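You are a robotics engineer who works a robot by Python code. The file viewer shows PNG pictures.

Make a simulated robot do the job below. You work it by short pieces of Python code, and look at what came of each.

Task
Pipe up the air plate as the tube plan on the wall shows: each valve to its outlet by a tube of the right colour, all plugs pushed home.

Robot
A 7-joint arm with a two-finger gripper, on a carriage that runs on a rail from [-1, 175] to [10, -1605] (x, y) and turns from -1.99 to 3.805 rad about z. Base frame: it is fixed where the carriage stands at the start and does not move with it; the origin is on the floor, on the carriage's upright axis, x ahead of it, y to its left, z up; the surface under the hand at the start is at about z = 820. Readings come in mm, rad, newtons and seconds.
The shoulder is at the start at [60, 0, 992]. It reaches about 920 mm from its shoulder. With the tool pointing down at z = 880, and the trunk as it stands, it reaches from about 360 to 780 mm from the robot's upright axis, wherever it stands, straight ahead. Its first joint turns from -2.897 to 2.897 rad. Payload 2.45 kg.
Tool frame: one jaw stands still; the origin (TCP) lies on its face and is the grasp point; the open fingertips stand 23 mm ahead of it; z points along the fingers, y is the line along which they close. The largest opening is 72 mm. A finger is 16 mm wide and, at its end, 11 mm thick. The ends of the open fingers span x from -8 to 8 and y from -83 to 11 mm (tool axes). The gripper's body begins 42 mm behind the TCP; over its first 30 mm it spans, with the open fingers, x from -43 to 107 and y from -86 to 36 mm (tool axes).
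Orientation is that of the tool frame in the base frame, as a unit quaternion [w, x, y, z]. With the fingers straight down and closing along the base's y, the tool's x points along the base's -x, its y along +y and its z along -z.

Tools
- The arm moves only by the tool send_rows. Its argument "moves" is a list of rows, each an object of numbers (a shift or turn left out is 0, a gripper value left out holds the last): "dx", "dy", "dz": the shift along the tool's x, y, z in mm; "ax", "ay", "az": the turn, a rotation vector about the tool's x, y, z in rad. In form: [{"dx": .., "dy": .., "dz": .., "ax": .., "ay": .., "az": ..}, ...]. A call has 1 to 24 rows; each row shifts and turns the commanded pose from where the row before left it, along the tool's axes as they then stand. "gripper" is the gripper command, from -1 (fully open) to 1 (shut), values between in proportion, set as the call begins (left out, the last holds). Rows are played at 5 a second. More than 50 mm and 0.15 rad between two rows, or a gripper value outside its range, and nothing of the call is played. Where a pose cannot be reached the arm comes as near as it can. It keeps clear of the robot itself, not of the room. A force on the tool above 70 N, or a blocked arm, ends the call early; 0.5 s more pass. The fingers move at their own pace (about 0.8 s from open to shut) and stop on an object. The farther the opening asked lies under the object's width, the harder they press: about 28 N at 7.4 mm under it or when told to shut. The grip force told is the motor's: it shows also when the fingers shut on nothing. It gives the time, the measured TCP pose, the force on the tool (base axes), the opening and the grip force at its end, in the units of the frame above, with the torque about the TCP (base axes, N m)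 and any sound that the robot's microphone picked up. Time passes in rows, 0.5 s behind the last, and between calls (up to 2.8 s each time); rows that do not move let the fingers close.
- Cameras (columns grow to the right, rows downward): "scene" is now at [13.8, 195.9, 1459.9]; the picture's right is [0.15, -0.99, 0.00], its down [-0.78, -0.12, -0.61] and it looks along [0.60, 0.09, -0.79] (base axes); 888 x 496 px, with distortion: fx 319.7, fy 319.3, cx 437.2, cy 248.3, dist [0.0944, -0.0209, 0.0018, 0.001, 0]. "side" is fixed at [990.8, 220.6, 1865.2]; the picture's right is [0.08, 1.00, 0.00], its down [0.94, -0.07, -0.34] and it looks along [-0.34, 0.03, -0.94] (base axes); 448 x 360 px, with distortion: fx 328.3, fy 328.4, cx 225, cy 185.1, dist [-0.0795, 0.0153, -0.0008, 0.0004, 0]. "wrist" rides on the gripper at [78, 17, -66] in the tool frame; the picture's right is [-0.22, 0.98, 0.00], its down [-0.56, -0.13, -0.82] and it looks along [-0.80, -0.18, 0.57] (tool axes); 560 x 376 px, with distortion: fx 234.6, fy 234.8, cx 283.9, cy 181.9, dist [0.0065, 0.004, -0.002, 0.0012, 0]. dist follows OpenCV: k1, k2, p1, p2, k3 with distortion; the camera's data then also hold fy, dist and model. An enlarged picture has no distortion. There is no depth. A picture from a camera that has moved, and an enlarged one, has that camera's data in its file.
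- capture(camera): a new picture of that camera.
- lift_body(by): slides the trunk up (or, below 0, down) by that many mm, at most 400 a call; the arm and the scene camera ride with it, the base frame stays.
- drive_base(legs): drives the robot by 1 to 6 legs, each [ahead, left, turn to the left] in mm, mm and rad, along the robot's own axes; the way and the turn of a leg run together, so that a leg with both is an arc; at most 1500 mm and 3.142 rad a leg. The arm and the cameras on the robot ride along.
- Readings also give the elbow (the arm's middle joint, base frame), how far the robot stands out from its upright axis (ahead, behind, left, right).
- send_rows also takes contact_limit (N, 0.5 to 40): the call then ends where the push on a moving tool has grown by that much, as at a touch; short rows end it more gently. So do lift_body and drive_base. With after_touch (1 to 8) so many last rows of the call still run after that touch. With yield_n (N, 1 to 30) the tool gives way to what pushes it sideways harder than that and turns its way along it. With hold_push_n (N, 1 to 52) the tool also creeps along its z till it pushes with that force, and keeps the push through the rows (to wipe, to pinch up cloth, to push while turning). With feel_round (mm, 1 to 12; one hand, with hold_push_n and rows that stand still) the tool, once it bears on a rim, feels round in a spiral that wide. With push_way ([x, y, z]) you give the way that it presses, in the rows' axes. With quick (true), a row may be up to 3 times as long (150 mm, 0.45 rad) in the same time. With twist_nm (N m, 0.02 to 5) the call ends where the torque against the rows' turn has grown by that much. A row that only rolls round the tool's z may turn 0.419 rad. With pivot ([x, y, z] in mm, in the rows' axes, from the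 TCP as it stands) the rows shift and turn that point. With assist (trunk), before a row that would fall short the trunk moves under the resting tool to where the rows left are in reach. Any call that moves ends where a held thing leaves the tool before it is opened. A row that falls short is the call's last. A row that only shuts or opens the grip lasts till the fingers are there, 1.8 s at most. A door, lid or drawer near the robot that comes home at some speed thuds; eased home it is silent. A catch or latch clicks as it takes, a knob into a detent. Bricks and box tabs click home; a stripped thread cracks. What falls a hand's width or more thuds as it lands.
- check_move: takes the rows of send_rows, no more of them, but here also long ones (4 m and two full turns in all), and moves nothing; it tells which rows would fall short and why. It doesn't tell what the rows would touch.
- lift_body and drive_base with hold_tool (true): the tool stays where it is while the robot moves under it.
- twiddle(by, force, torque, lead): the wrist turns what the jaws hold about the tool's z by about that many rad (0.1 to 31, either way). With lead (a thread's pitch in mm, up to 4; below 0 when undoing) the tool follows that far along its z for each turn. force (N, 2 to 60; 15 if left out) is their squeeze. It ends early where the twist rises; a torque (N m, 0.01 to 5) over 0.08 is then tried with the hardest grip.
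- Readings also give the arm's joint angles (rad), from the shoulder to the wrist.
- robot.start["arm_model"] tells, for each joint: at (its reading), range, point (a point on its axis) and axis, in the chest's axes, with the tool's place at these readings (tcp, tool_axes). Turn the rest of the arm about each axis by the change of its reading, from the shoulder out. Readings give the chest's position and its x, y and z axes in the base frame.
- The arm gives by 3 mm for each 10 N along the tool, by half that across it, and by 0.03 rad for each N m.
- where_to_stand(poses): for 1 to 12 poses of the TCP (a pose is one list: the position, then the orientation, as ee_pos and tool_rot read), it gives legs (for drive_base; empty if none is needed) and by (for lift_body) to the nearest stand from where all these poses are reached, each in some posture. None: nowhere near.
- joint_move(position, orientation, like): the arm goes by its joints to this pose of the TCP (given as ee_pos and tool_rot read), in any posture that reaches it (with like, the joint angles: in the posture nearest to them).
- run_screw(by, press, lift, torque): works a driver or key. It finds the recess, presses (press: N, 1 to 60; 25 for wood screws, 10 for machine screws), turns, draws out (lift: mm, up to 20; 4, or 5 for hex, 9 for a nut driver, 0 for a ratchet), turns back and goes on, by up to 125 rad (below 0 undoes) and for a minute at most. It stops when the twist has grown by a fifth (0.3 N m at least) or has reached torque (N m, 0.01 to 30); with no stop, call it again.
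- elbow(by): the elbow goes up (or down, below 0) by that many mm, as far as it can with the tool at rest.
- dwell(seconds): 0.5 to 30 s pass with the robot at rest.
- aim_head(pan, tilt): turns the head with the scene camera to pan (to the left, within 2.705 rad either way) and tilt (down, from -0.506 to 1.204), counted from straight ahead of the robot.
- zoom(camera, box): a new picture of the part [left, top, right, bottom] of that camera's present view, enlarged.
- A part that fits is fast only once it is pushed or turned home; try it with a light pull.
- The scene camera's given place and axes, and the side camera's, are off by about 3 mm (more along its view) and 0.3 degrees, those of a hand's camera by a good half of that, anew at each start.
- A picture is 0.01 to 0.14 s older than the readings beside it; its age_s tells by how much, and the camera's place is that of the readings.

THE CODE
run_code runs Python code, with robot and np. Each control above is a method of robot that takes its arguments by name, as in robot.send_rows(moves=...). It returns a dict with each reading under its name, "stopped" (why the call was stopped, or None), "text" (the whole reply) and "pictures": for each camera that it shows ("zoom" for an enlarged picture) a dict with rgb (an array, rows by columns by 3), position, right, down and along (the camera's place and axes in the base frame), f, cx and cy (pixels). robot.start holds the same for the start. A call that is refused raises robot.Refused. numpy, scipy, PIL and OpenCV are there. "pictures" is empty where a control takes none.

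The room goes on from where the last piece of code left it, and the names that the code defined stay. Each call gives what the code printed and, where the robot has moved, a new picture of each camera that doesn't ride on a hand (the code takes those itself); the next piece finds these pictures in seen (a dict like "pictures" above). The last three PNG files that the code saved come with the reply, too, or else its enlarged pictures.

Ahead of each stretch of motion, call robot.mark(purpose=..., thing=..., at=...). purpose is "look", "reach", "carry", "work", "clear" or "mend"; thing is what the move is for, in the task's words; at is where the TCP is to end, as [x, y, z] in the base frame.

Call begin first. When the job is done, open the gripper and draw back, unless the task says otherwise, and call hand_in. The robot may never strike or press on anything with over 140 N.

Request:
begin()

```text
The code runs in /workdir/runs/start0.
clock: 0.0
ee_pos: [457.5, 183.2, 1155.8]
tool_rot: [0.001, 0.0, 1.0, 0.0]
wrist_force: [-0.4, 0.6, 0.1]
ft_torque: [0.01, -0.01, -0.01]
gripper_width: 72.0
finger_force: 0.0
joint angles: [-0.103, 0.206, 0.398, 1.637, -0.545, 1.567, 0.051]
elbow: [174.2, 29.0, 1381.0]
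trunk travel left (down, up): [-475.0, 115.0]
robot x, y, heading: [2.1, 0.8, -0.002]
stands out: [503.0, 228.0, 386.0, 1815.0]
chest position: [-1.1, -0.5, 992.5]
chest axes: [[1.0, 0.0, 0.0], [0.0, 1.0, 0.0], [0.0, 0.0, 1.0]]
head pan, tilt: [0.152, 0.916]
at 0 s; pictures: scene, side
```

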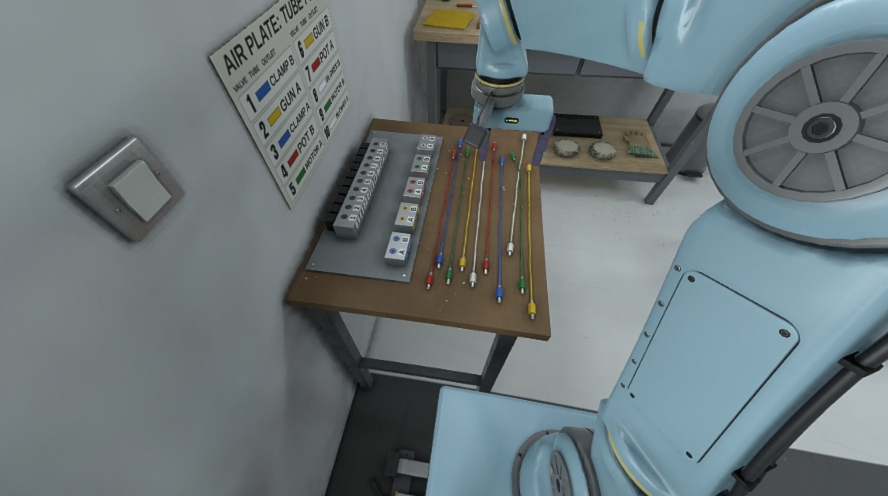

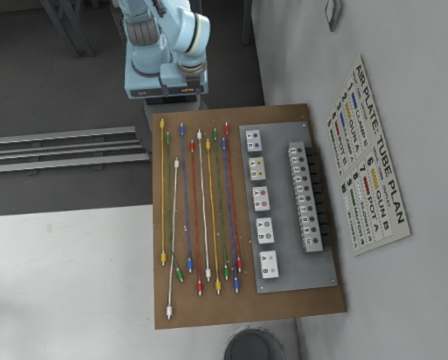

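```python
import json
print(robot.start.keys())
print(robot.start['arm_model'])
print(robot.start['text'])
r=robot.zoom(camera='scene',box=[200,0,370,215])
print(r['text'])
print({k:v for k,v in r['pictures']['zoom'].items() if k!='rgb'})
r=robot.zoom(camera='side',box=[320,45,420,265])
r=robot.zoom(camera='side',box=[230,110,350,300])
```

```text
dict_keys(['stopped', 'text', 'clock', 'ee_pos', 'tool_rot', 'wrist_force', 'ft_torque', 'gripper_width', 'finger_force', 'joint angles', 'elbow', 'trunk travel left (down, up)', 'robot x, y, heading', 'stands out', 'chest position', 'chest axes', 'head pan, tilt', 'pictures', 'arm_model'])
{'at': [-0.10315, 0.20525, 0.39811, 1.63625, -0.54384, 1.568, 0.05131], 'range': [[-2.86234, 2.86234], [-1.46608, 2.05949], [-2.56563, 2.56563], [0.03491, 2.56563], [-2.86234, 2.86234], [-2.86234, 2.86234], [-3.00197, 3.00197]], 'point': [[60.0, 0.0, -168.4], [60.0, 0.0, 0.0], [84.7, 2.6, 119.2], [175.1, 26.8, 390.2], [272.4, 78.2, 401.0], [458.1, 183.1, 345.6], [458.1, 183.2, 275.6]], 'axis': [[0.0, 0.0, -1.0], [-0.1029, 0.9947, 0.0], [0.2027, 0.021, 0.979], [-0.4724, 0.8779, 0.079], [0.8427, 0.4761, -0.2515], [-0.0443, 0.8652, -0.4996], [0.0004, 0.0007, -1.0]], 'slides': [False, False, False, False, False, False, False], 'tcp': [458.2, 183.3, 164.0], 'tool_axes': [[-1.0, -0.0002, -0.0004], [-0.0002, 1.0, 0.0007], [0.0004, 0.0007, -1.0]]}
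clock: 0.0
ee_pos: [457.5, 183.2, 1155.8]
tool_rot: [0.001, 0.0, 1.0, 0.0]
wrist_force: [-0.4, 0.6, 0.1]
ft_torque: [0.01, -0.01, -0.01]
gripper_width: 72.0
finger_force: 0.0
joint angles: [-0.103, 0.206, 0.398, 1.637, -0.545, 1.567, 0.051]
elbow: [174.2, 29.0, 1381.0]
trunk travel left (down, up): [-475.0, 115.0]
robot x, y, heading: [2.1, 0.8, -0.002]
stands out: [503.0, 228.0, 386.0, 1815.0]
chest position: [-1.1, -0.5, 992.5]
chest axes: [[1.0, 0.0, 0.0], [0.0, 1.0, 0.0], [0.0, 0.0, 1.0]]
head pan, tilt: [0.152, 0.916]
2.42 times; it has an f, cx and cy of its own
{'position': array([  13.8,  195.9, 1459.9]), 'right': array([ 0.151 , -0.9885,  0.    ]), 'down': array([-0.7842, -0.1198, -0.6089]), 'along': array([ 0.6019,  0.0919, -0.7933]), 'f': 774.1, 'cx': 797.8, 'cy': 576.4, 'age_s': 0.046}
at 0 s; pictures: 002_zoom.png, 003_zoom.png, 004_zoom.png
```

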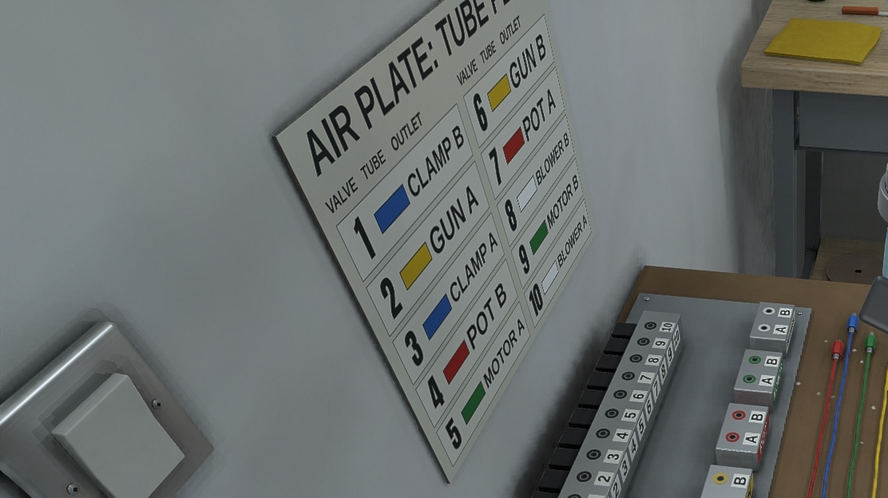

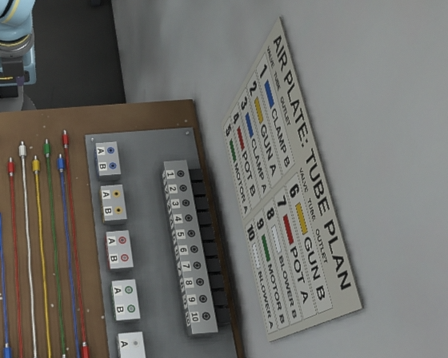

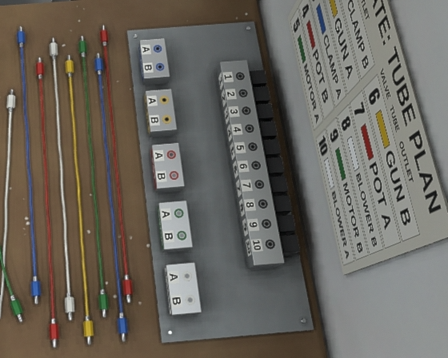

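```python
from PIL import Image
def save(p,name,scale=1):
    im=Image.fromarray(p['rgb'] if isinstance(p,dict) else p)
    if scale!=1: im=im.resize((int(im.width*scale),int(im.height*scale)),Image.LANCZOS)
    im.save(name)
def Z(cam,box):
    return robot.zoom(camera=cam,box=box)['pictures']['zoom']
p=Z('scene',[240,10,370,160]);save(p,'a.png',1.5)
p=Z('scene',[305,120,455,290]);save(p,'b.png',1.5)
p=Z('scene',[400,120,560,330]);save(p,'c.png',1.5)
```

```text
at 0 s; pictures: a.png, b.png, c.png
```

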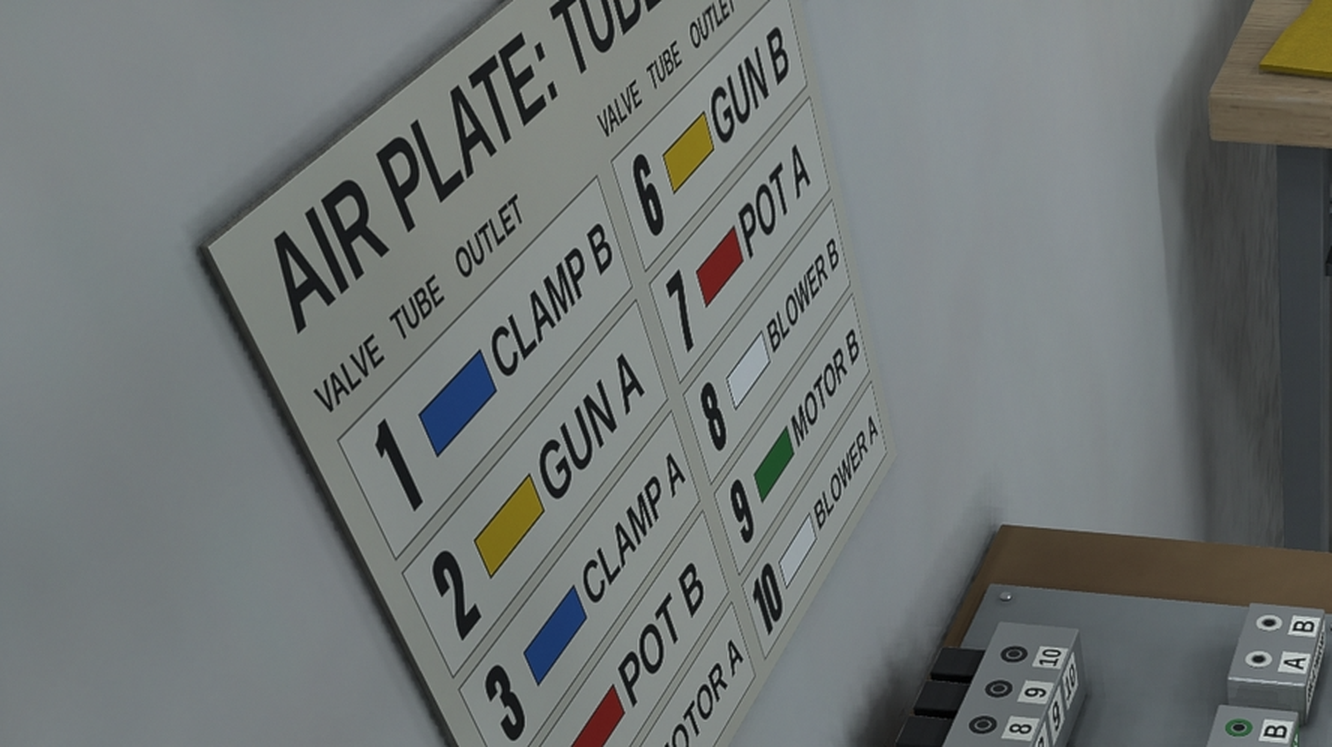

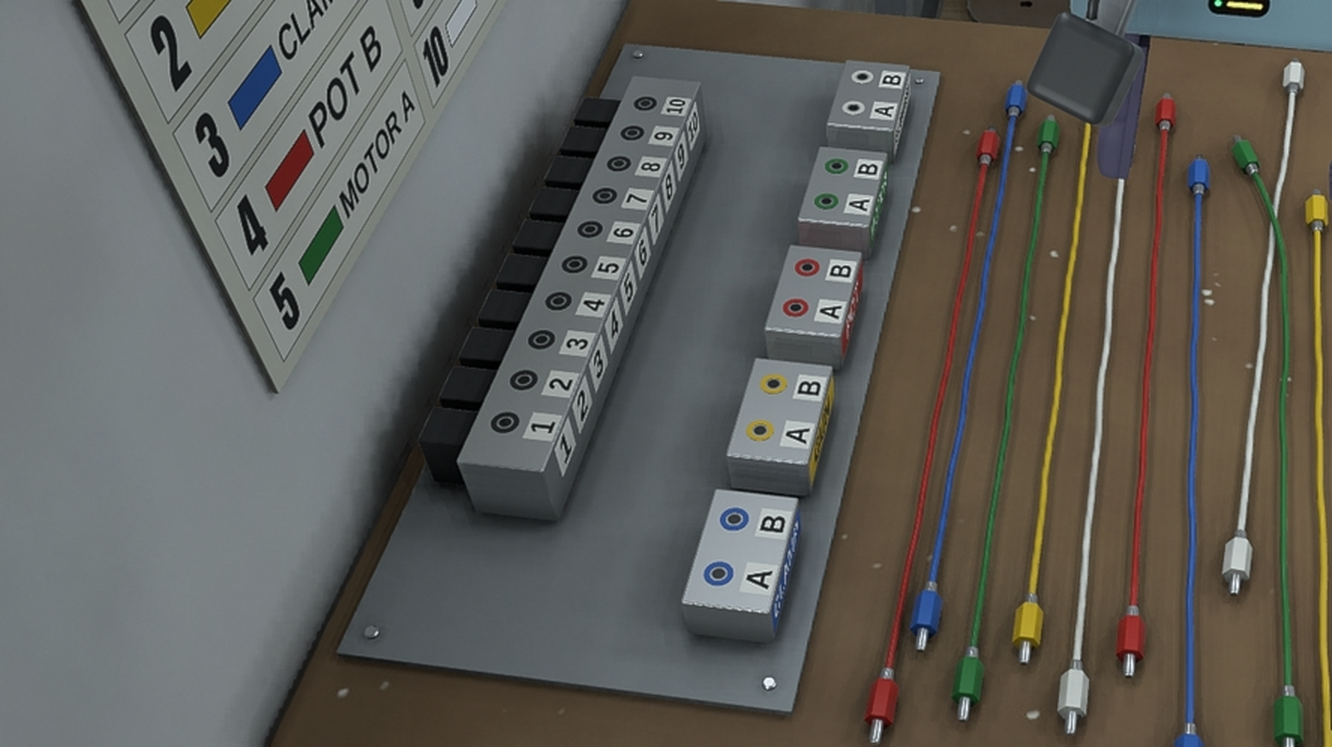

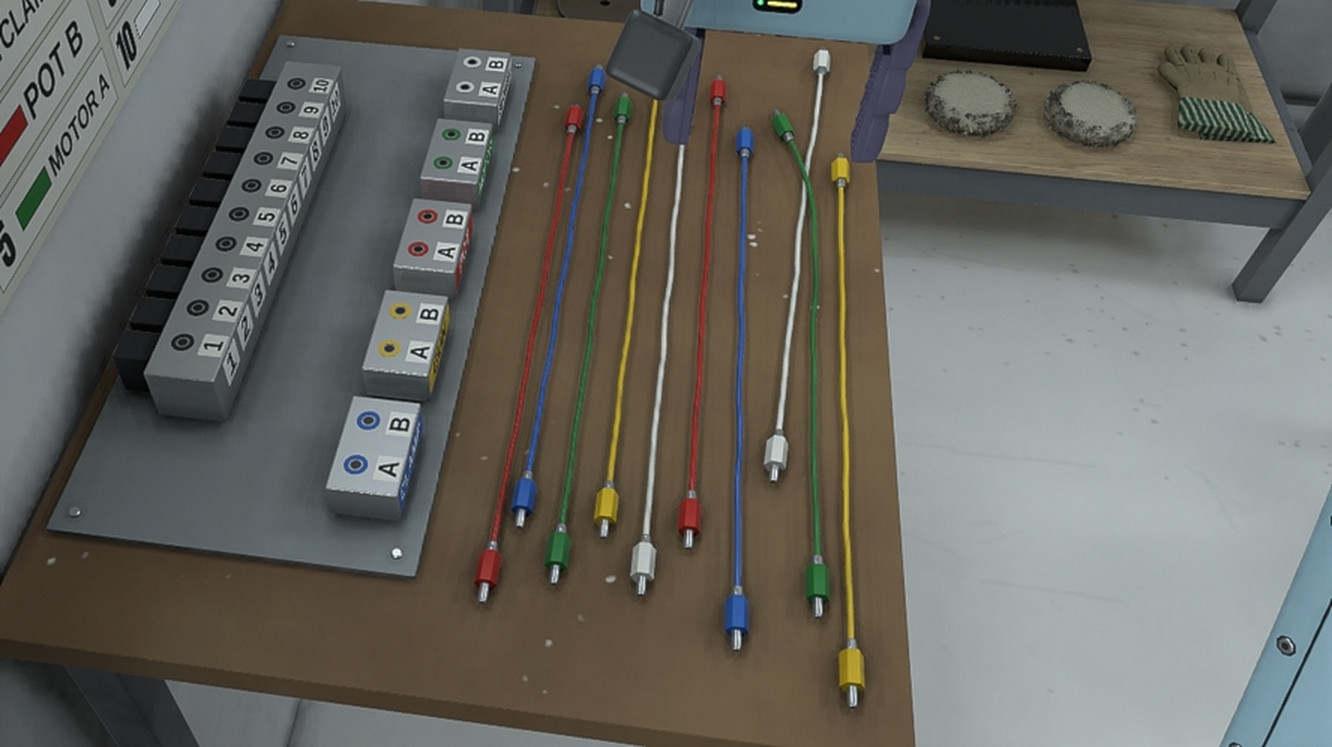

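```python
r=robot.capture(camera='wrist'); w0=r['pictures']['wrist']; save(w0,'a.png',2)
print({k:v for k,v in w0.items() if k!='rgb'})
print(r['text'])
p=Z('side',[140,110,260,220]);save(p,'b.png',2)
p=Z('side',[140,230,260,335]);save(p,'c.png',2)
for c in ['scene','side']:
    print({k:v for k,v in robot.start['pictures'][c].items() if k!='rgb'})
```

```text
{'position': array([ 379.5,  199.1, 1221.9]), 'right': array([2.188e-01, 9.758e-01, 5.000e-04]), 'down': array([ 0.5593, -0.1259,  0.8193]), 'along': array([ 0.7995, -0.179 , -0.5734]), 'f': 234.6, 'cx': 283.9, 'cy': 181.9, 'fy': 234.8, 'dist': array([ 0.0065,  0.004 , -0.002 ,  0.0012,  0.    ]), 'model': 'radial', 'age_s': 0.039}
taken
{'position': array([  13.8,  195.9, 1459.9]), 'right': array([ 0.151 , -0.9885,  0.    ]), 'down': array([-0.7842, -0.1198, -0.6089]), 'along': array([ 0.6019,  0.0919, -0.7933]), 'f': 319.7, 'cx': 437.2, 'cy': 248.3, 'fy': 319.3, 'dist': array([ 0.0944, -0.0209,  0.0018,  0.001 ,  0.    ]), 'model': 'radial', 'age_s': 0.046}
{'position': array([ 990.8,  220.6, 1865.2]), 'right': array([0.0758, 0.9971, 0.    ]), 'down': array([ 0.9364, -0.0712, -0.3435]), 'along': array([-0.3425,  0.026 , -0.9391]), 'f': 328.3, 'cx': 225.0, 'cy': 185.1, 'fy': 328.4, 'dist': array([-0.0795,  0.0153, -0.0008,  0.0004,  0.    ]), 'model': 'radial', 'age_s': 0.056}
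at 0 s; pictures: a.png, b.png, c.png
```

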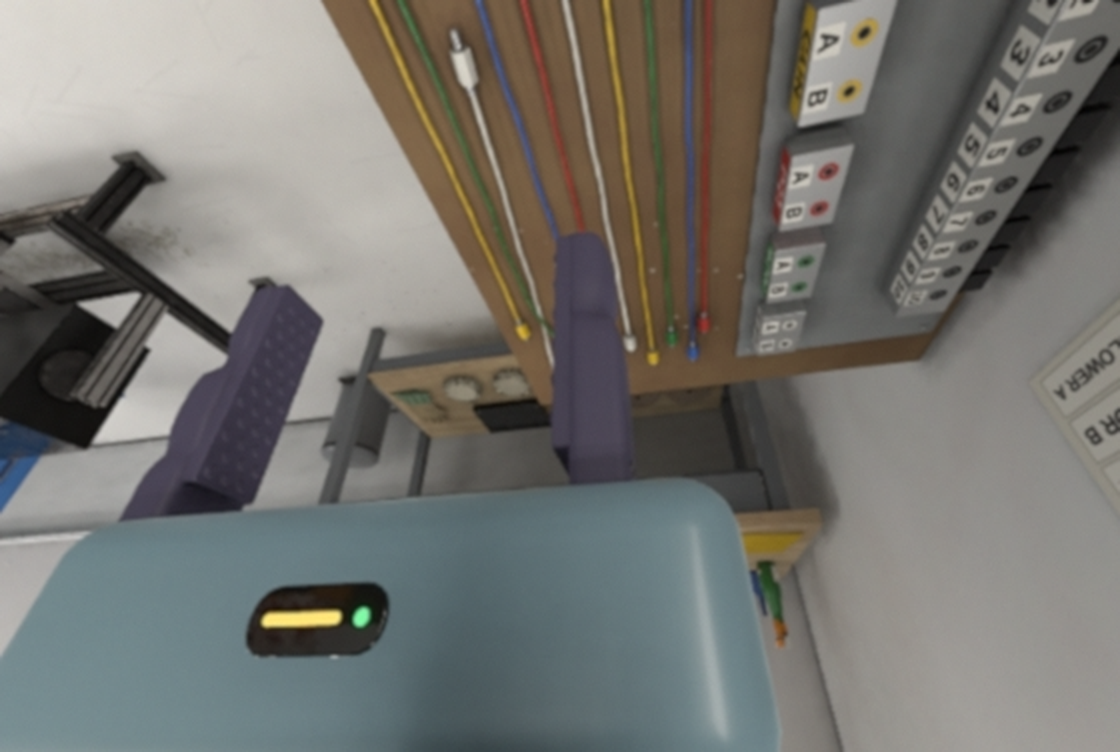

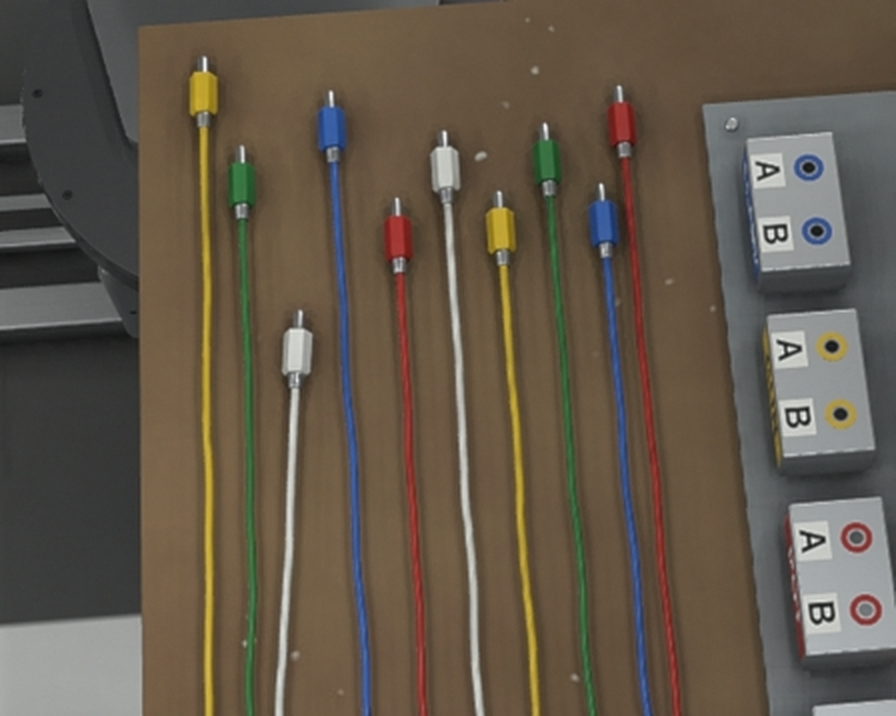

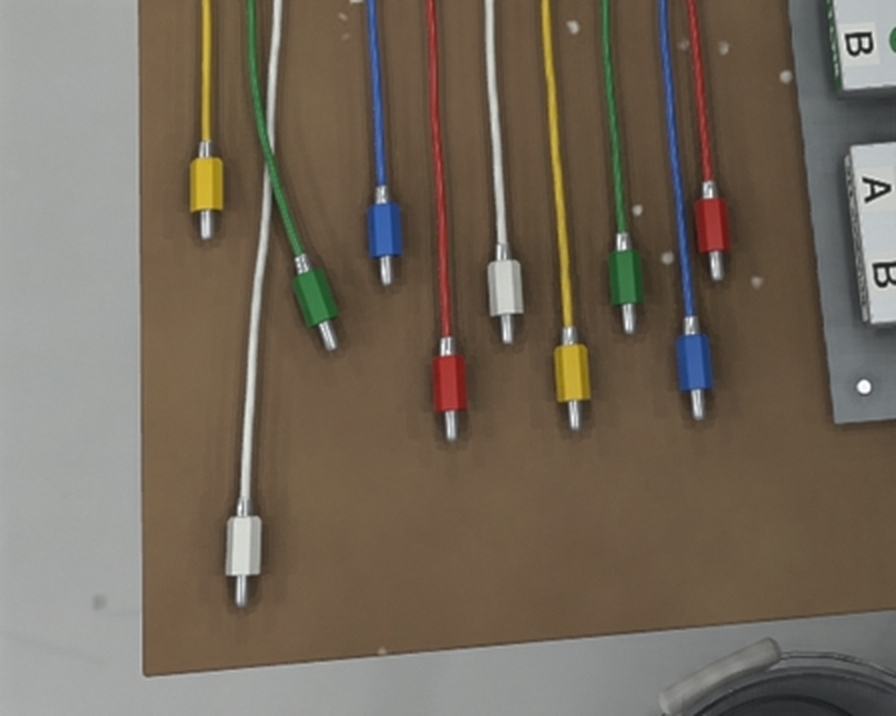

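```python
import cv2
from scipy.spatial.transform import Rotation as Rot
def proj(p,X):
    X=np.asarray(X,float); d=X-p['position']
    x=d@p['right']/(d@p['along']); y=d@p['down']/(d@p['along'])
    if 'dist' in p and p['dist'] is not None:
        k1,k2,p1,p2,k3=p['dist']; r2=x*x+y*y; rad=1+k1*r2+k2*r2**2+k3*r2**3
        x,y=x*rad+2*p1*x*y+p2*(r2+2*x*x), y*rad+p1*(r2+2*y*y)+2*p2*x*y
    return np.stack([p['f']*x+p['cx'],p.get('fy',p['f'])*y+p['cy']],-1)
def ray(p,uv):
    u,v=uv
    if 'dist' in p and p['dist'] is not None:
        K=np.array([[p['f'],0,p['cx']],[0,p.get('fy',p['f']),p['cy']],[0,0,1]])
        x,y=cv2.undistortPoints(np.array([[[u,v]]],float),K,np.array(p['dist']))[0,0]
    else:
        x=(u-p['cx'])/p['f']; y=(v-p['cy'])/p.get('fy',p['f'])
    d=p['along']+x*p['right']+y*p['down']
    return np.array(p['position'],float), d/np.linalg.norm(d)
def onz(p,uv,z):
    o,d=ray(p,uv); return o+d*(z-o[2])/d[2]
def tri(obs):
    A=np.zeros((3,3));b=np.zeros(3);rs=[]
    for p,uv in obs:
        o,d=ray(p,uv);M=np.eye(3)-np.outer(d,d);A+=M;b+=M@o;rs.append((o,M))
    X=np.linalg.solve(A,b)
    return X,[round(float(np.linalg.norm(M@(X-o))),2) for o,M in rs]
S0=robot.start['pictures']['scene'];D0=robot.start['pictures']['side']
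print(tri([(S0,(395,240)),(D0,(257,140))]))
print(tri([(S0,(429,290)),(D0,(226,122))]))
zs1=Z('scene',[320,180,468,262]);save(zs1,'a.png',1.5)
zs2=Z('scene',[330,125,478,207]);save(zs2,'b.png',1.5)
zw=Z('wrist',[360,0,460,180]);save(zw,'c.png',2)
print({k:v for k,v in zs1.items() if k!='rgb'},zs1['rgb'].shape)
```

```text
(array([472.34648409, 368.45972378, 868.12800929]), [1.01, 1.01])
(array([371.42686756, 270.2288597 , 830.50576867]), [1.04, 1.04])
{'position': array([  13.8,  195.9, 1459.9]), 'right': array([ 0.151 , -0.9885,  0.    ]), 'down': array([-0.7842, -0.1198, -0.6089]), 'along': array([ 0.6019,  0.0919, -0.7933]), 'f': 1936.4, 'cx': 701.8, 'cy': 413.8, 'age_s': 0.046} (498, 888, 3)
at 0 s; pictures: a.png, b.png, c.png
```

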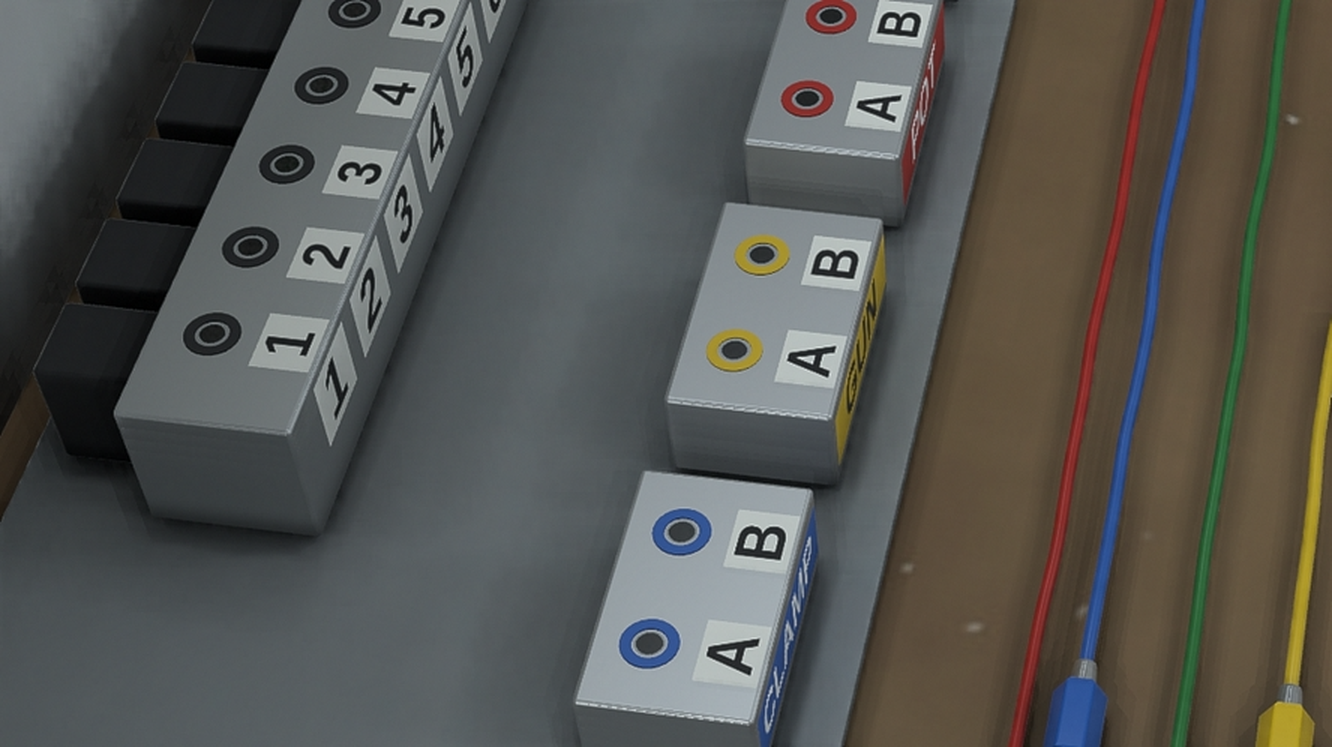

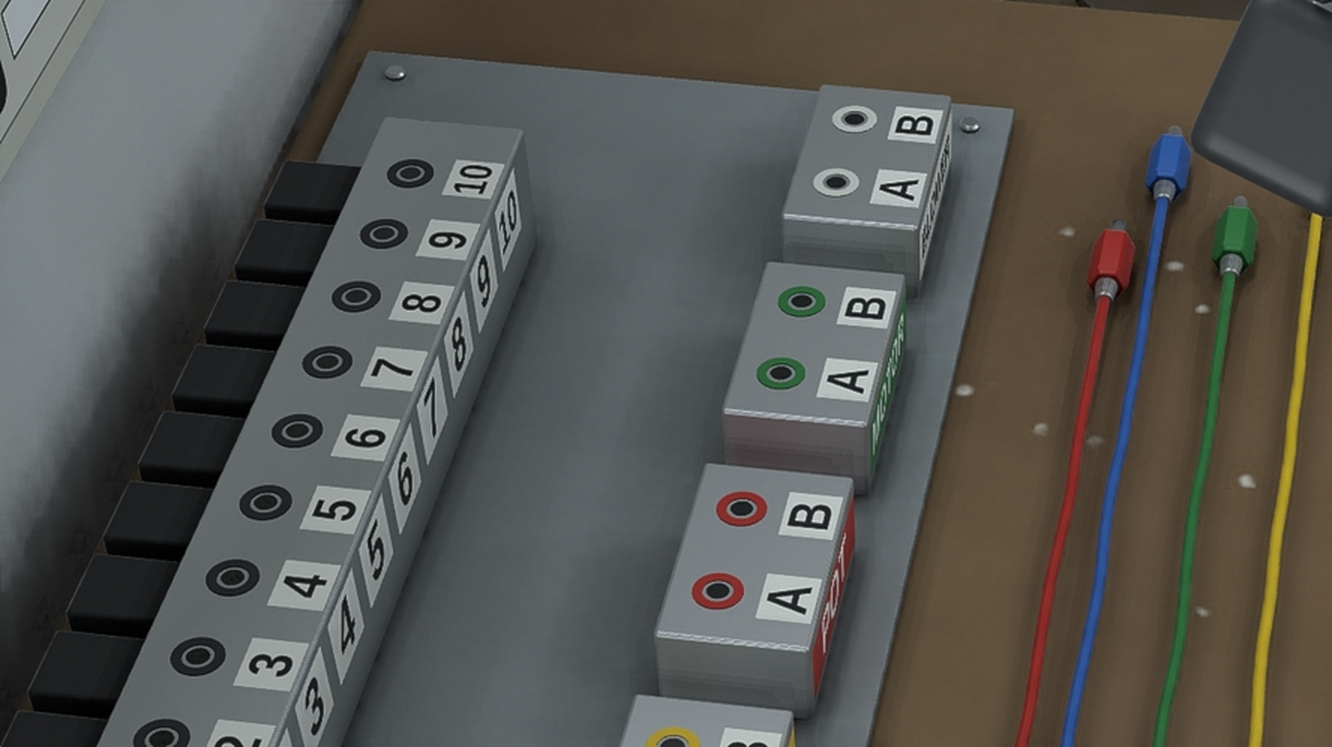

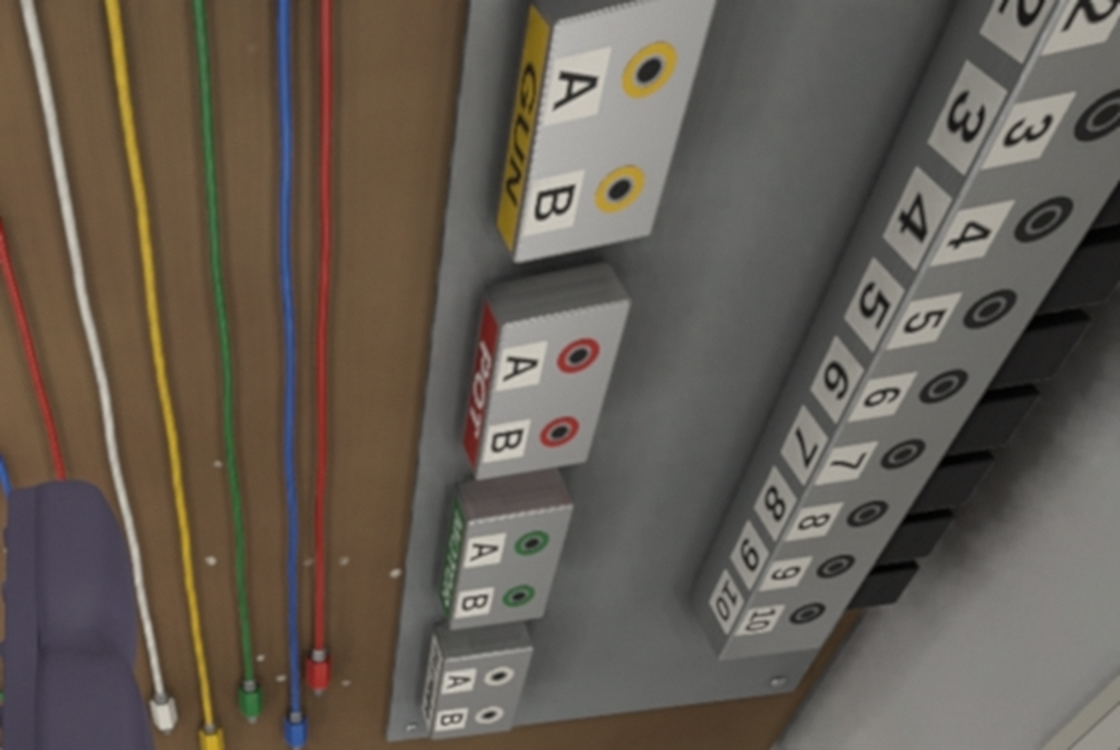

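```python
def zoom_at(cam,base,X,fac=6):
    uv=proj(base,X); H,W=base['rgb'].shape[:2]
    w=W/fac/2;h=H/fac/2
    u=min(max(uv[0],w),W-w); v=min(max(uv[1],h),H-h)
    return Z(cam,[float(u-w),float(v-h),float(u+w),float(v+h)])
def ortho(p,c,ex,ey,size,res=0.1):
    n=int(size[0]/res);m=int(size[1]/res)
    a=(np.arange(n)-(n-1)/2)*res;b=(np.arange(m)-(m-1)/2)*res
    A,B=np.meshgrid(a,b)
    X=np.asarray(c,float)+A[...,None]*np.asarray(ex,float)+B[...,None]*np.asarray(ey,float)
    uv=proj(p,X).astype(np.float32)
    return cv2.remap(p['rgb'],uv[...,0],uv[...,1],cv2.INTER_CUBIC)
sc={'v1':(zs1,(212,334)),'v2':(zs1,(250,247)),'v3':(zs1,(287,164)),'v4':(zs1,(322,86)),'v5':(zs2,(265,502)),'v6':(zs2,(297,431)),'v7':(zs2,(327,362)),'v8':(zs2,(356,297)),'v9':(zs2,(383,234)),'v10':(zs2,(410,173)),
'bA':(zs1,(649,643)),'bB':(zs1,(681,532)),'yA':(zs1,(734,350)),'yB':(zs1,(762,255)),'rA':(zs2,(717,591)),'rB':(zs2,(741,509)),'gA':(zs2,(780,373)),'gB':(zs2,(801,301)),'wA':(zs2,(836,182)),'wB':(zs2,(854,119))}
P0={k:onz(p,(np.array(uv)+.5)/1.5-.5,866) for k,(p,uv) in sc.items()}
def ringfit(p,c,rad=None):
    # centre of point symmetry in rectified picture
    c=np.array(c,float)
    for it in range(3):
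        im=ortho(p,c,[1,0,0],[0,1,0],(30,30),0.1).astype(np.float32)
        n=im.shape[0]; R=95
        yy,xx=np.mgrid[-R:R+1,-R:R+1]; m=(xx**2+yy**2<=R*R)
        rr=np.round(np.sqrt(xx**2+yy**2)).astype(int)[m]
        cnt=np.bincount(rr)
        def cost(dx,dy):
            sub=cv2.getRectSubPix(im,(2*R+1,2*R+1),((n-1)/2+dx,(n-1)/2+dy))[m]
            s=0
            for ch in range(3):
                mu=np.bincount(rr,sub[:,ch])/cnt
                s+=((sub[:,ch]-mu[rr])**2).mean()
            return s
        from scipy.optimize import minimize
        if it==0:
            g=[(cost(a,b),a,b) for a in range(-48,49,8) for b in range(-48,49,8)]
            x0=min(g)[1:]
        else: x0=(0,0)
        x0=np.array(x0,float)
        o=minimize(lambda v:cost(*v),x0,method='Nelder-Mead',options=dict(xatol=.05,fatol=.01,initial_simplex=[x0,x0+[3,0],x0+[0,3]]))
        c=c+np.array([o.x[0]*.1,o.x[1]*.1,0])
        if it==1: break
    return c,proj(p,c)
obs={}
for k in P0:
    ps=zoom_at('scene',S0,P0[k]); cs,us=ringfit(ps,P0[k])
    obs[k]=[(ps,us)]
tiles=[]
for k in P0:
    pd=zoom_at('side',D0,P0[k]); obs[k].append((pd,None))
    tiles.append(ortho(pd,P0[k],[0,1,0],[1,0,0],(40,40),0.2))
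save(np.vstack([np.hstack(tiles[i*5:i*5+5]) for i in range(4)]),'a.png')
for k in P0: print(k,P0[k].round(1))
```

```text
v1 [528.7 511.8 866. ]
v2 [563.  512.1 866. ]
v3 [597.4 512.1 866. ]
v4 [631.4 512.2 866. ]
v5 [666.3 512.9 866. ]
v6 [700.3 512.9 866. ]
v7 [734.8 513.2 866. ]
v8 [768.8 513.3 866. ]
v9 [803.2 513.7 866. ]
v10 [838.  513.9 866. ]
bA [441.7 365.9 866. ]
bB [478.8 366.2 866. ]
yA [544.8 366.5 866. ]
yB [582.  366.6 866. ]
rA [648.  367.3 866. ]
rB [685.2 367.4 866. ]
gA [751.4 368.  866. ]
gB [788.9 368.1 866. ]
wA [855.  368.4 866. ]
wB [892.3 368.7 866. ]
at 0 s; pictures: a.png
```

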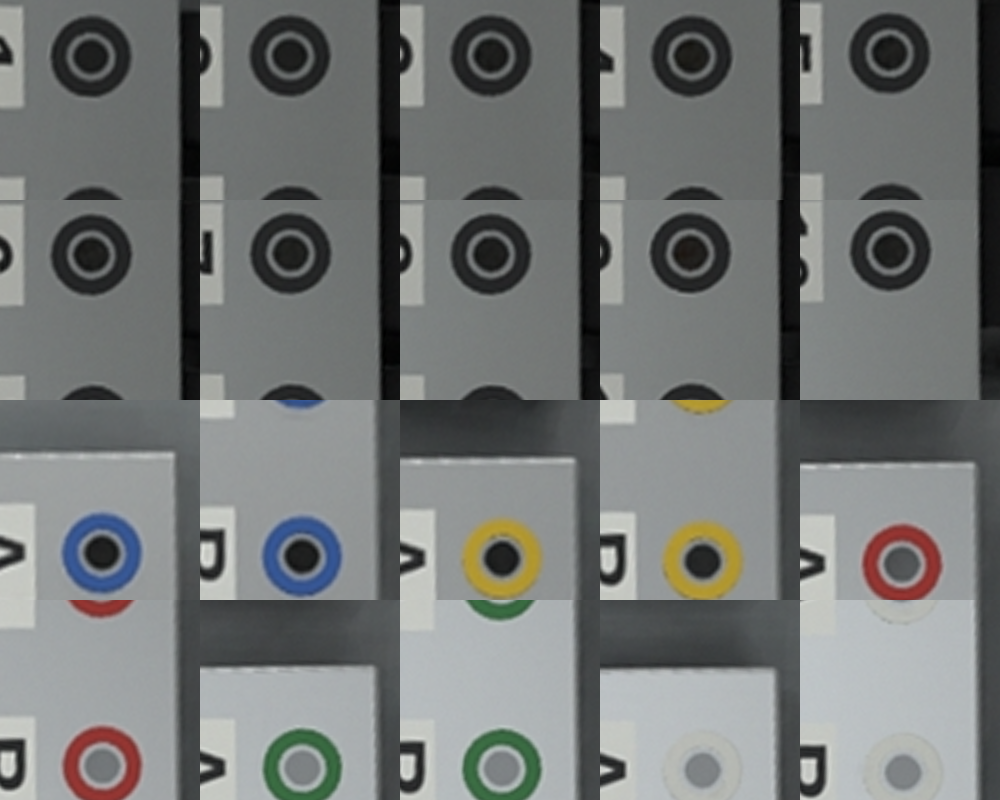

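```python
P1={}
for k in P0:
    g=P0[k]+(np.array([-9,-2,0]) if k[0]=='v' else np.array([12.5,0.4,0]))
    pd=obs[k][1][0]; cd,ud=ringfit(pd,g); obs[k][1]=(pd,ud)
    X,res=tri(obs[k]); P1[k]=X
    print(k,X.round(2),res)
wobs={}
for k in ['yA','yB','rA','rB','gA','gB','wA','wB','v3','v4','v5','v6','v7','v8','v9','v10']:
    pw=zoom_at('wrist',w0,P1[k]); c,u=ringfit(pw,P1[k]); wobs[k]=(pw,u)
    print(k,'wrist',(c-P1[k]).round(2))
```

```text
v1 [523.16 508.19 872.59] [0.13, 0.13]
v2 [557.05 508.36 872.63] [0.21, 0.21]
v3 [591.13 508.68 872.47] [0.19, 0.19]
v4 [625.02 508.82 872.56] [0.23, 0.23]
v5 [659.07 509.1  872.5 ] [0.21, 0.21]
v6 [693.16 509.44 872.38] [0.17, 0.17]
v7 [727.18 509.67 872.34] [0.18, 0.18]
v8 [761.14 509.86 872.35] [0.24, 0.24]
v9 [795.1  510.08 872.47] [0.16, 0.16]
v10 [829.18 510.35 872.36] [0.2, 0.2]
bA [447.73 367.92 857.47] [0.36, 0.36]
bB [485.77 368.24 857.29] [0.36, 0.36]
yA [552.68 368.63 857.22] [0.41, 0.41]
yB [590.73 368.89 857.15] [0.42, 0.42]
rA [657.85 369.41 856.9 ] [0.44, 0.44]
rB [695.75 369.63 856.89] [0.4, 0.4]
gA [762.92 370.13 856.75] [0.36, 0.36]
gB [800.86 370.3  856.75] [0.44, 0.44]
wA [867.97 370.66 857.06] [0.44, 0.44]
wB [906.02 371.   857.07] [0.35, 0.35]
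yA wrist [ 1.58 -4.84  0.  ]
yB wrist [ 1.33 -5.    0.  ]
rA wrist [ 1.03 -5.27  0.  ]
rB wrist [ 0.8  -5.39  0.  ]
gA wrist [ 0.36 -5.65  0.  ]
gB wrist [ 0.33 -5.75  0.  ]
wA wrist [-0.1  -5.97  0.  ]
wB wrist [ 3.49 27.    0.  ]
v3 wrist [ 1.37 -5.83  0.  ]
v4 wrist [ 1.15 -6.01  0.  ]
v5 wrist [ 0.93 -6.13  0.  ]
v6 wrist [ 0.73 -6.28  0.  ]
v7 wrist [ 0.52 -6.4   0.  ]
v8 wrist [ 0.17 -6.57  0.  ]
v9 wrist [-0.07 -6.78  0.  ]
v10 wrist [37.92  0.9   0.  ]
at 0 s; pictures: 067_zoom.png, 068_zoom.png, 069_zoom.png
```

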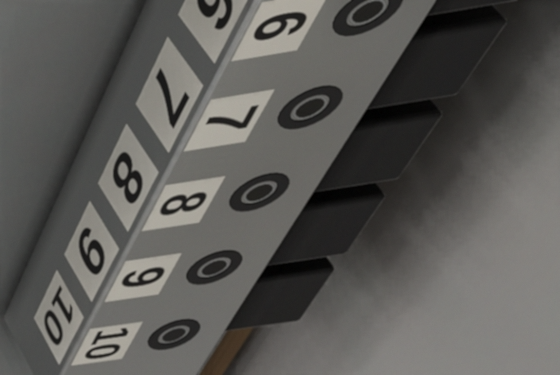

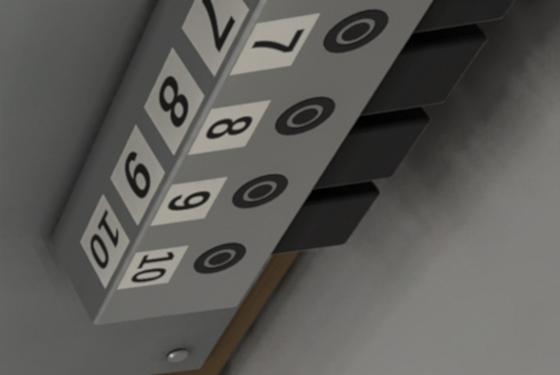

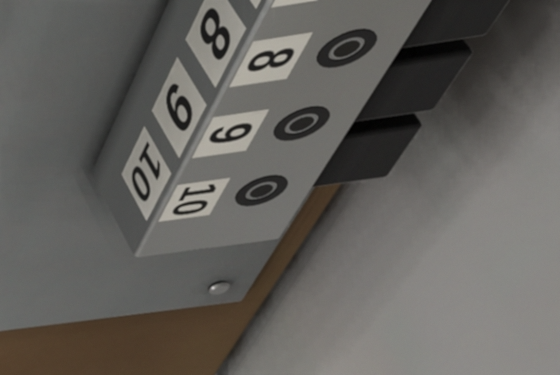

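```python
# table corners, plate corners, wall
print('table near-right',tri([(S0,(551,336)),(D0,(151.5,113))]))
print('table near-left',tri([(S0,(284,301)),(D0,(307.5,104))]))
print('table far-left',tri([(S0,(373,119)),(D0,(346.5,311.5))]))
print('plate near-left',tri([(S0,(306,269)),(D0,(307,121))]))
print('plate near-right',tri([(S0,(410,282)),(D0,(238,125))]))
print('plan corner',tri([(S0,(209,56)),(D0,(359.5,53))]))
print('plan corner low',tri([(S0,(290,209)),(D0,(328,125))]))
pa=zoom_at('side',D0,[420,230,830]); pb=zoom_at('scene',S0,[410,170,830])
save(pa,'a.png',2.5);save(pb,'b.png',1.5)
save(ortho(D0,[650,260,828],[0,-1,0],[-1,0,0],(700,900),0.7),'c.png')
```

```text
table near-right (array([308.35625808,   3.03812611, 824.55297662]), [3.3, 3.3])
table near-left (array([306.46402348, 584.70950284, 815.2348227 ]), [0.71, 0.71])
table far-left (array([1044.56311977,  586.33675365,  818.6988109 ]), [0.1, 0.1])
plate near-left (array([387.0846295 , 565.55626273, 827.38192308]), [1.35, 1.35])
plate near-right (array([386.19910647, 314.72896126, 829.48685135]), [1.18, 1.18])
plan corner (array([ 456.36299384,  583.74918014, 1252.25734904]), [1.09, 1.09])
plan corner low (array([470.01850263, 597.14052942, 937.69772004]), [0.45, 0.45])
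at 0 s; pictures: a.png, b.png, c.png
```

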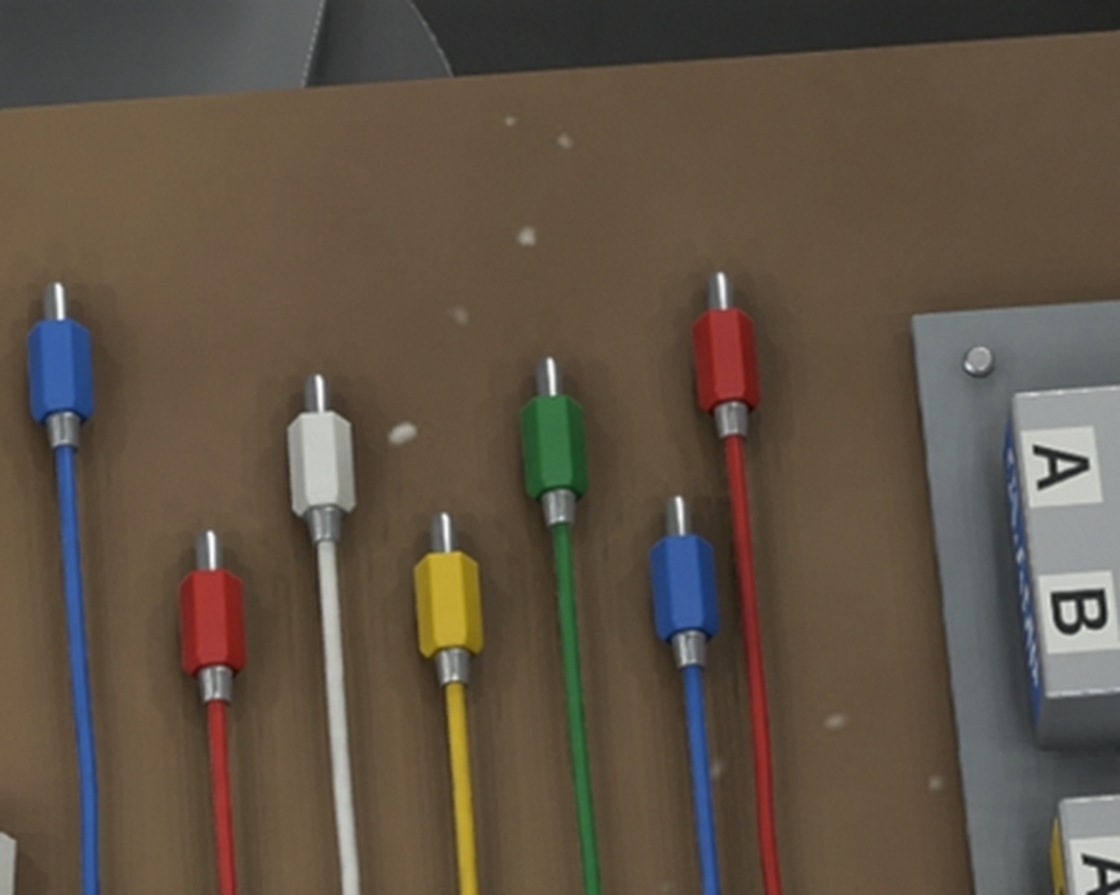

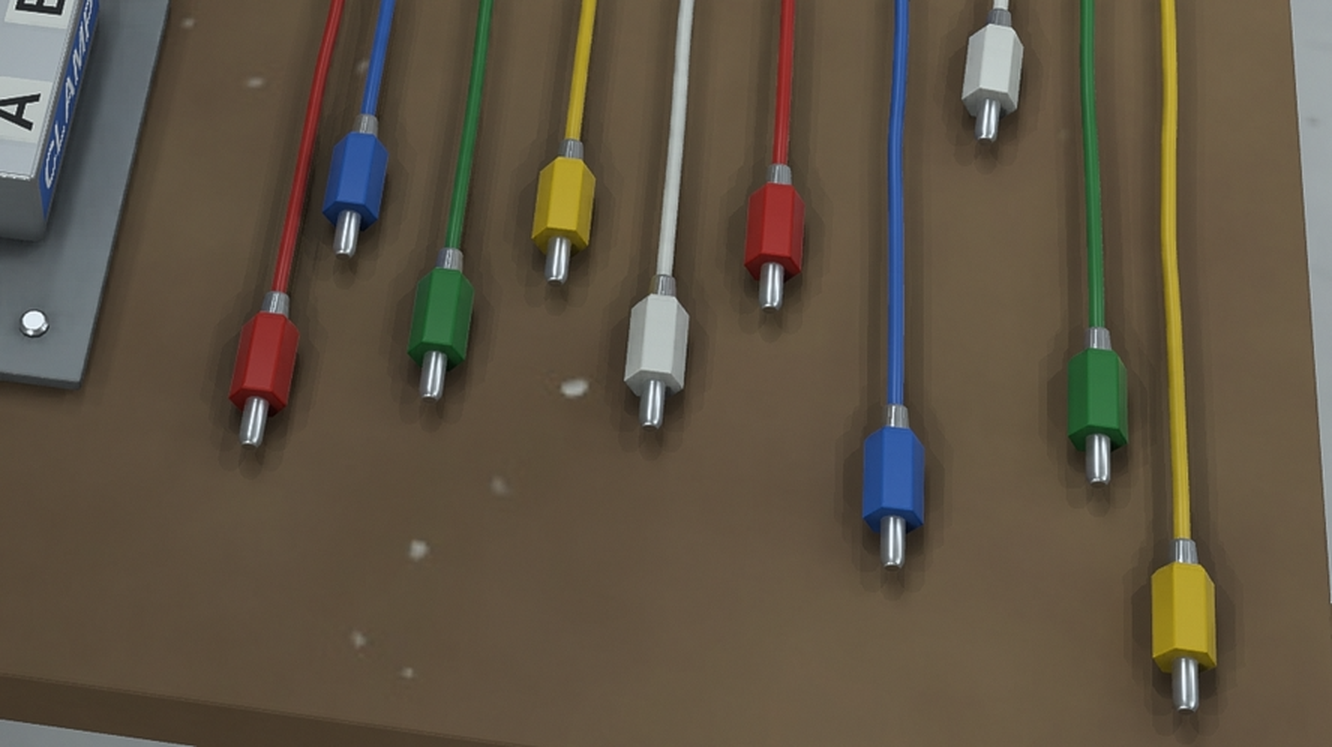

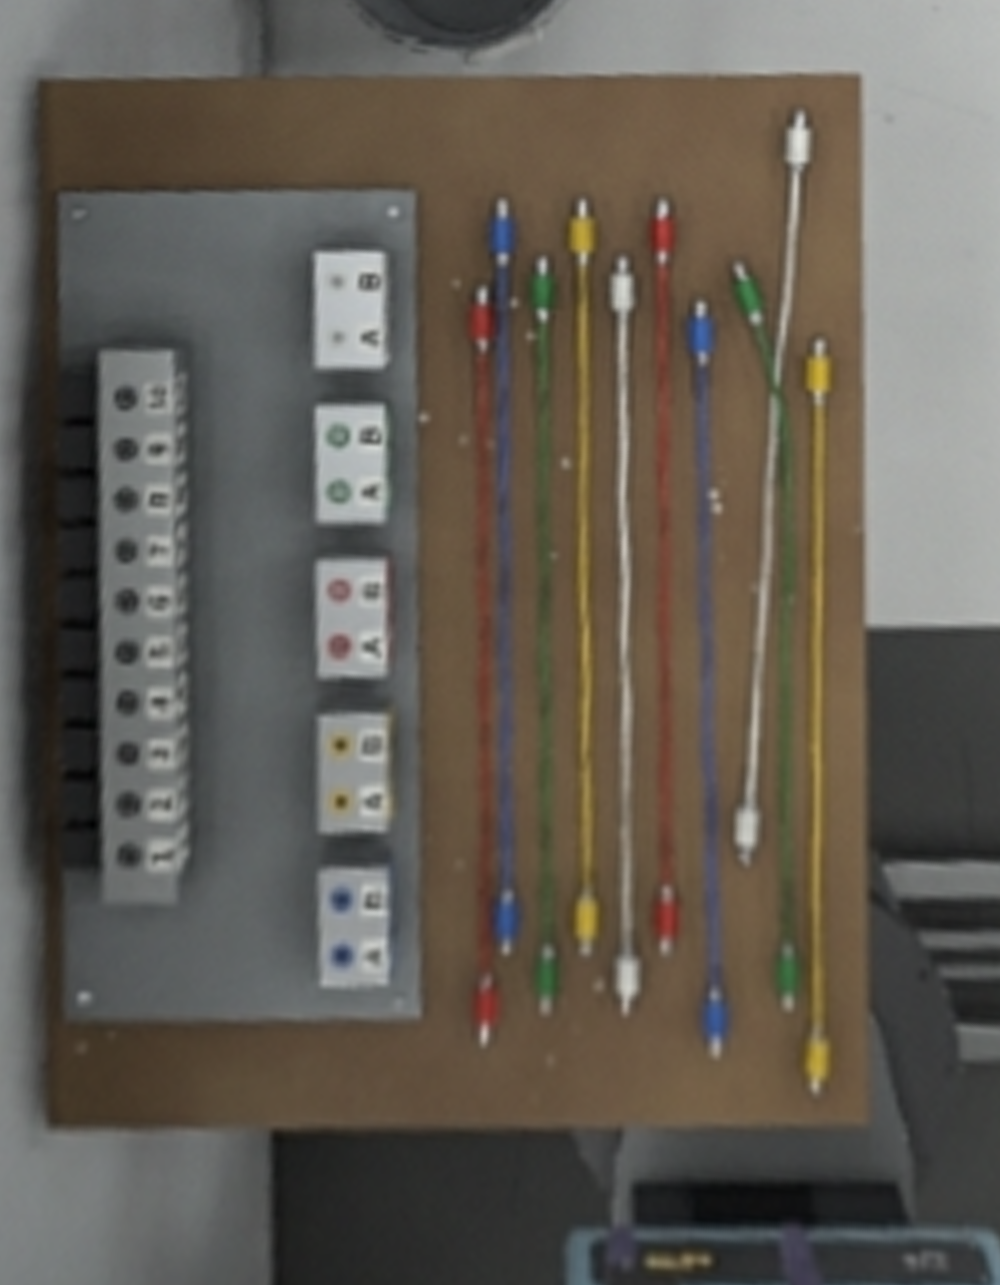

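```python
ha=Z('scene',[440,50,588,170]);save(ha,'a.png',1.5)
hb=Z('side',[120,10,225,100]);save(hb,'b.png',2.5)
hc=Z('side',[160,50,225,105]);save(hc,'c.png',2.5)
```

```text
at 0 s; pictures: a.png, b.png, c.png
```

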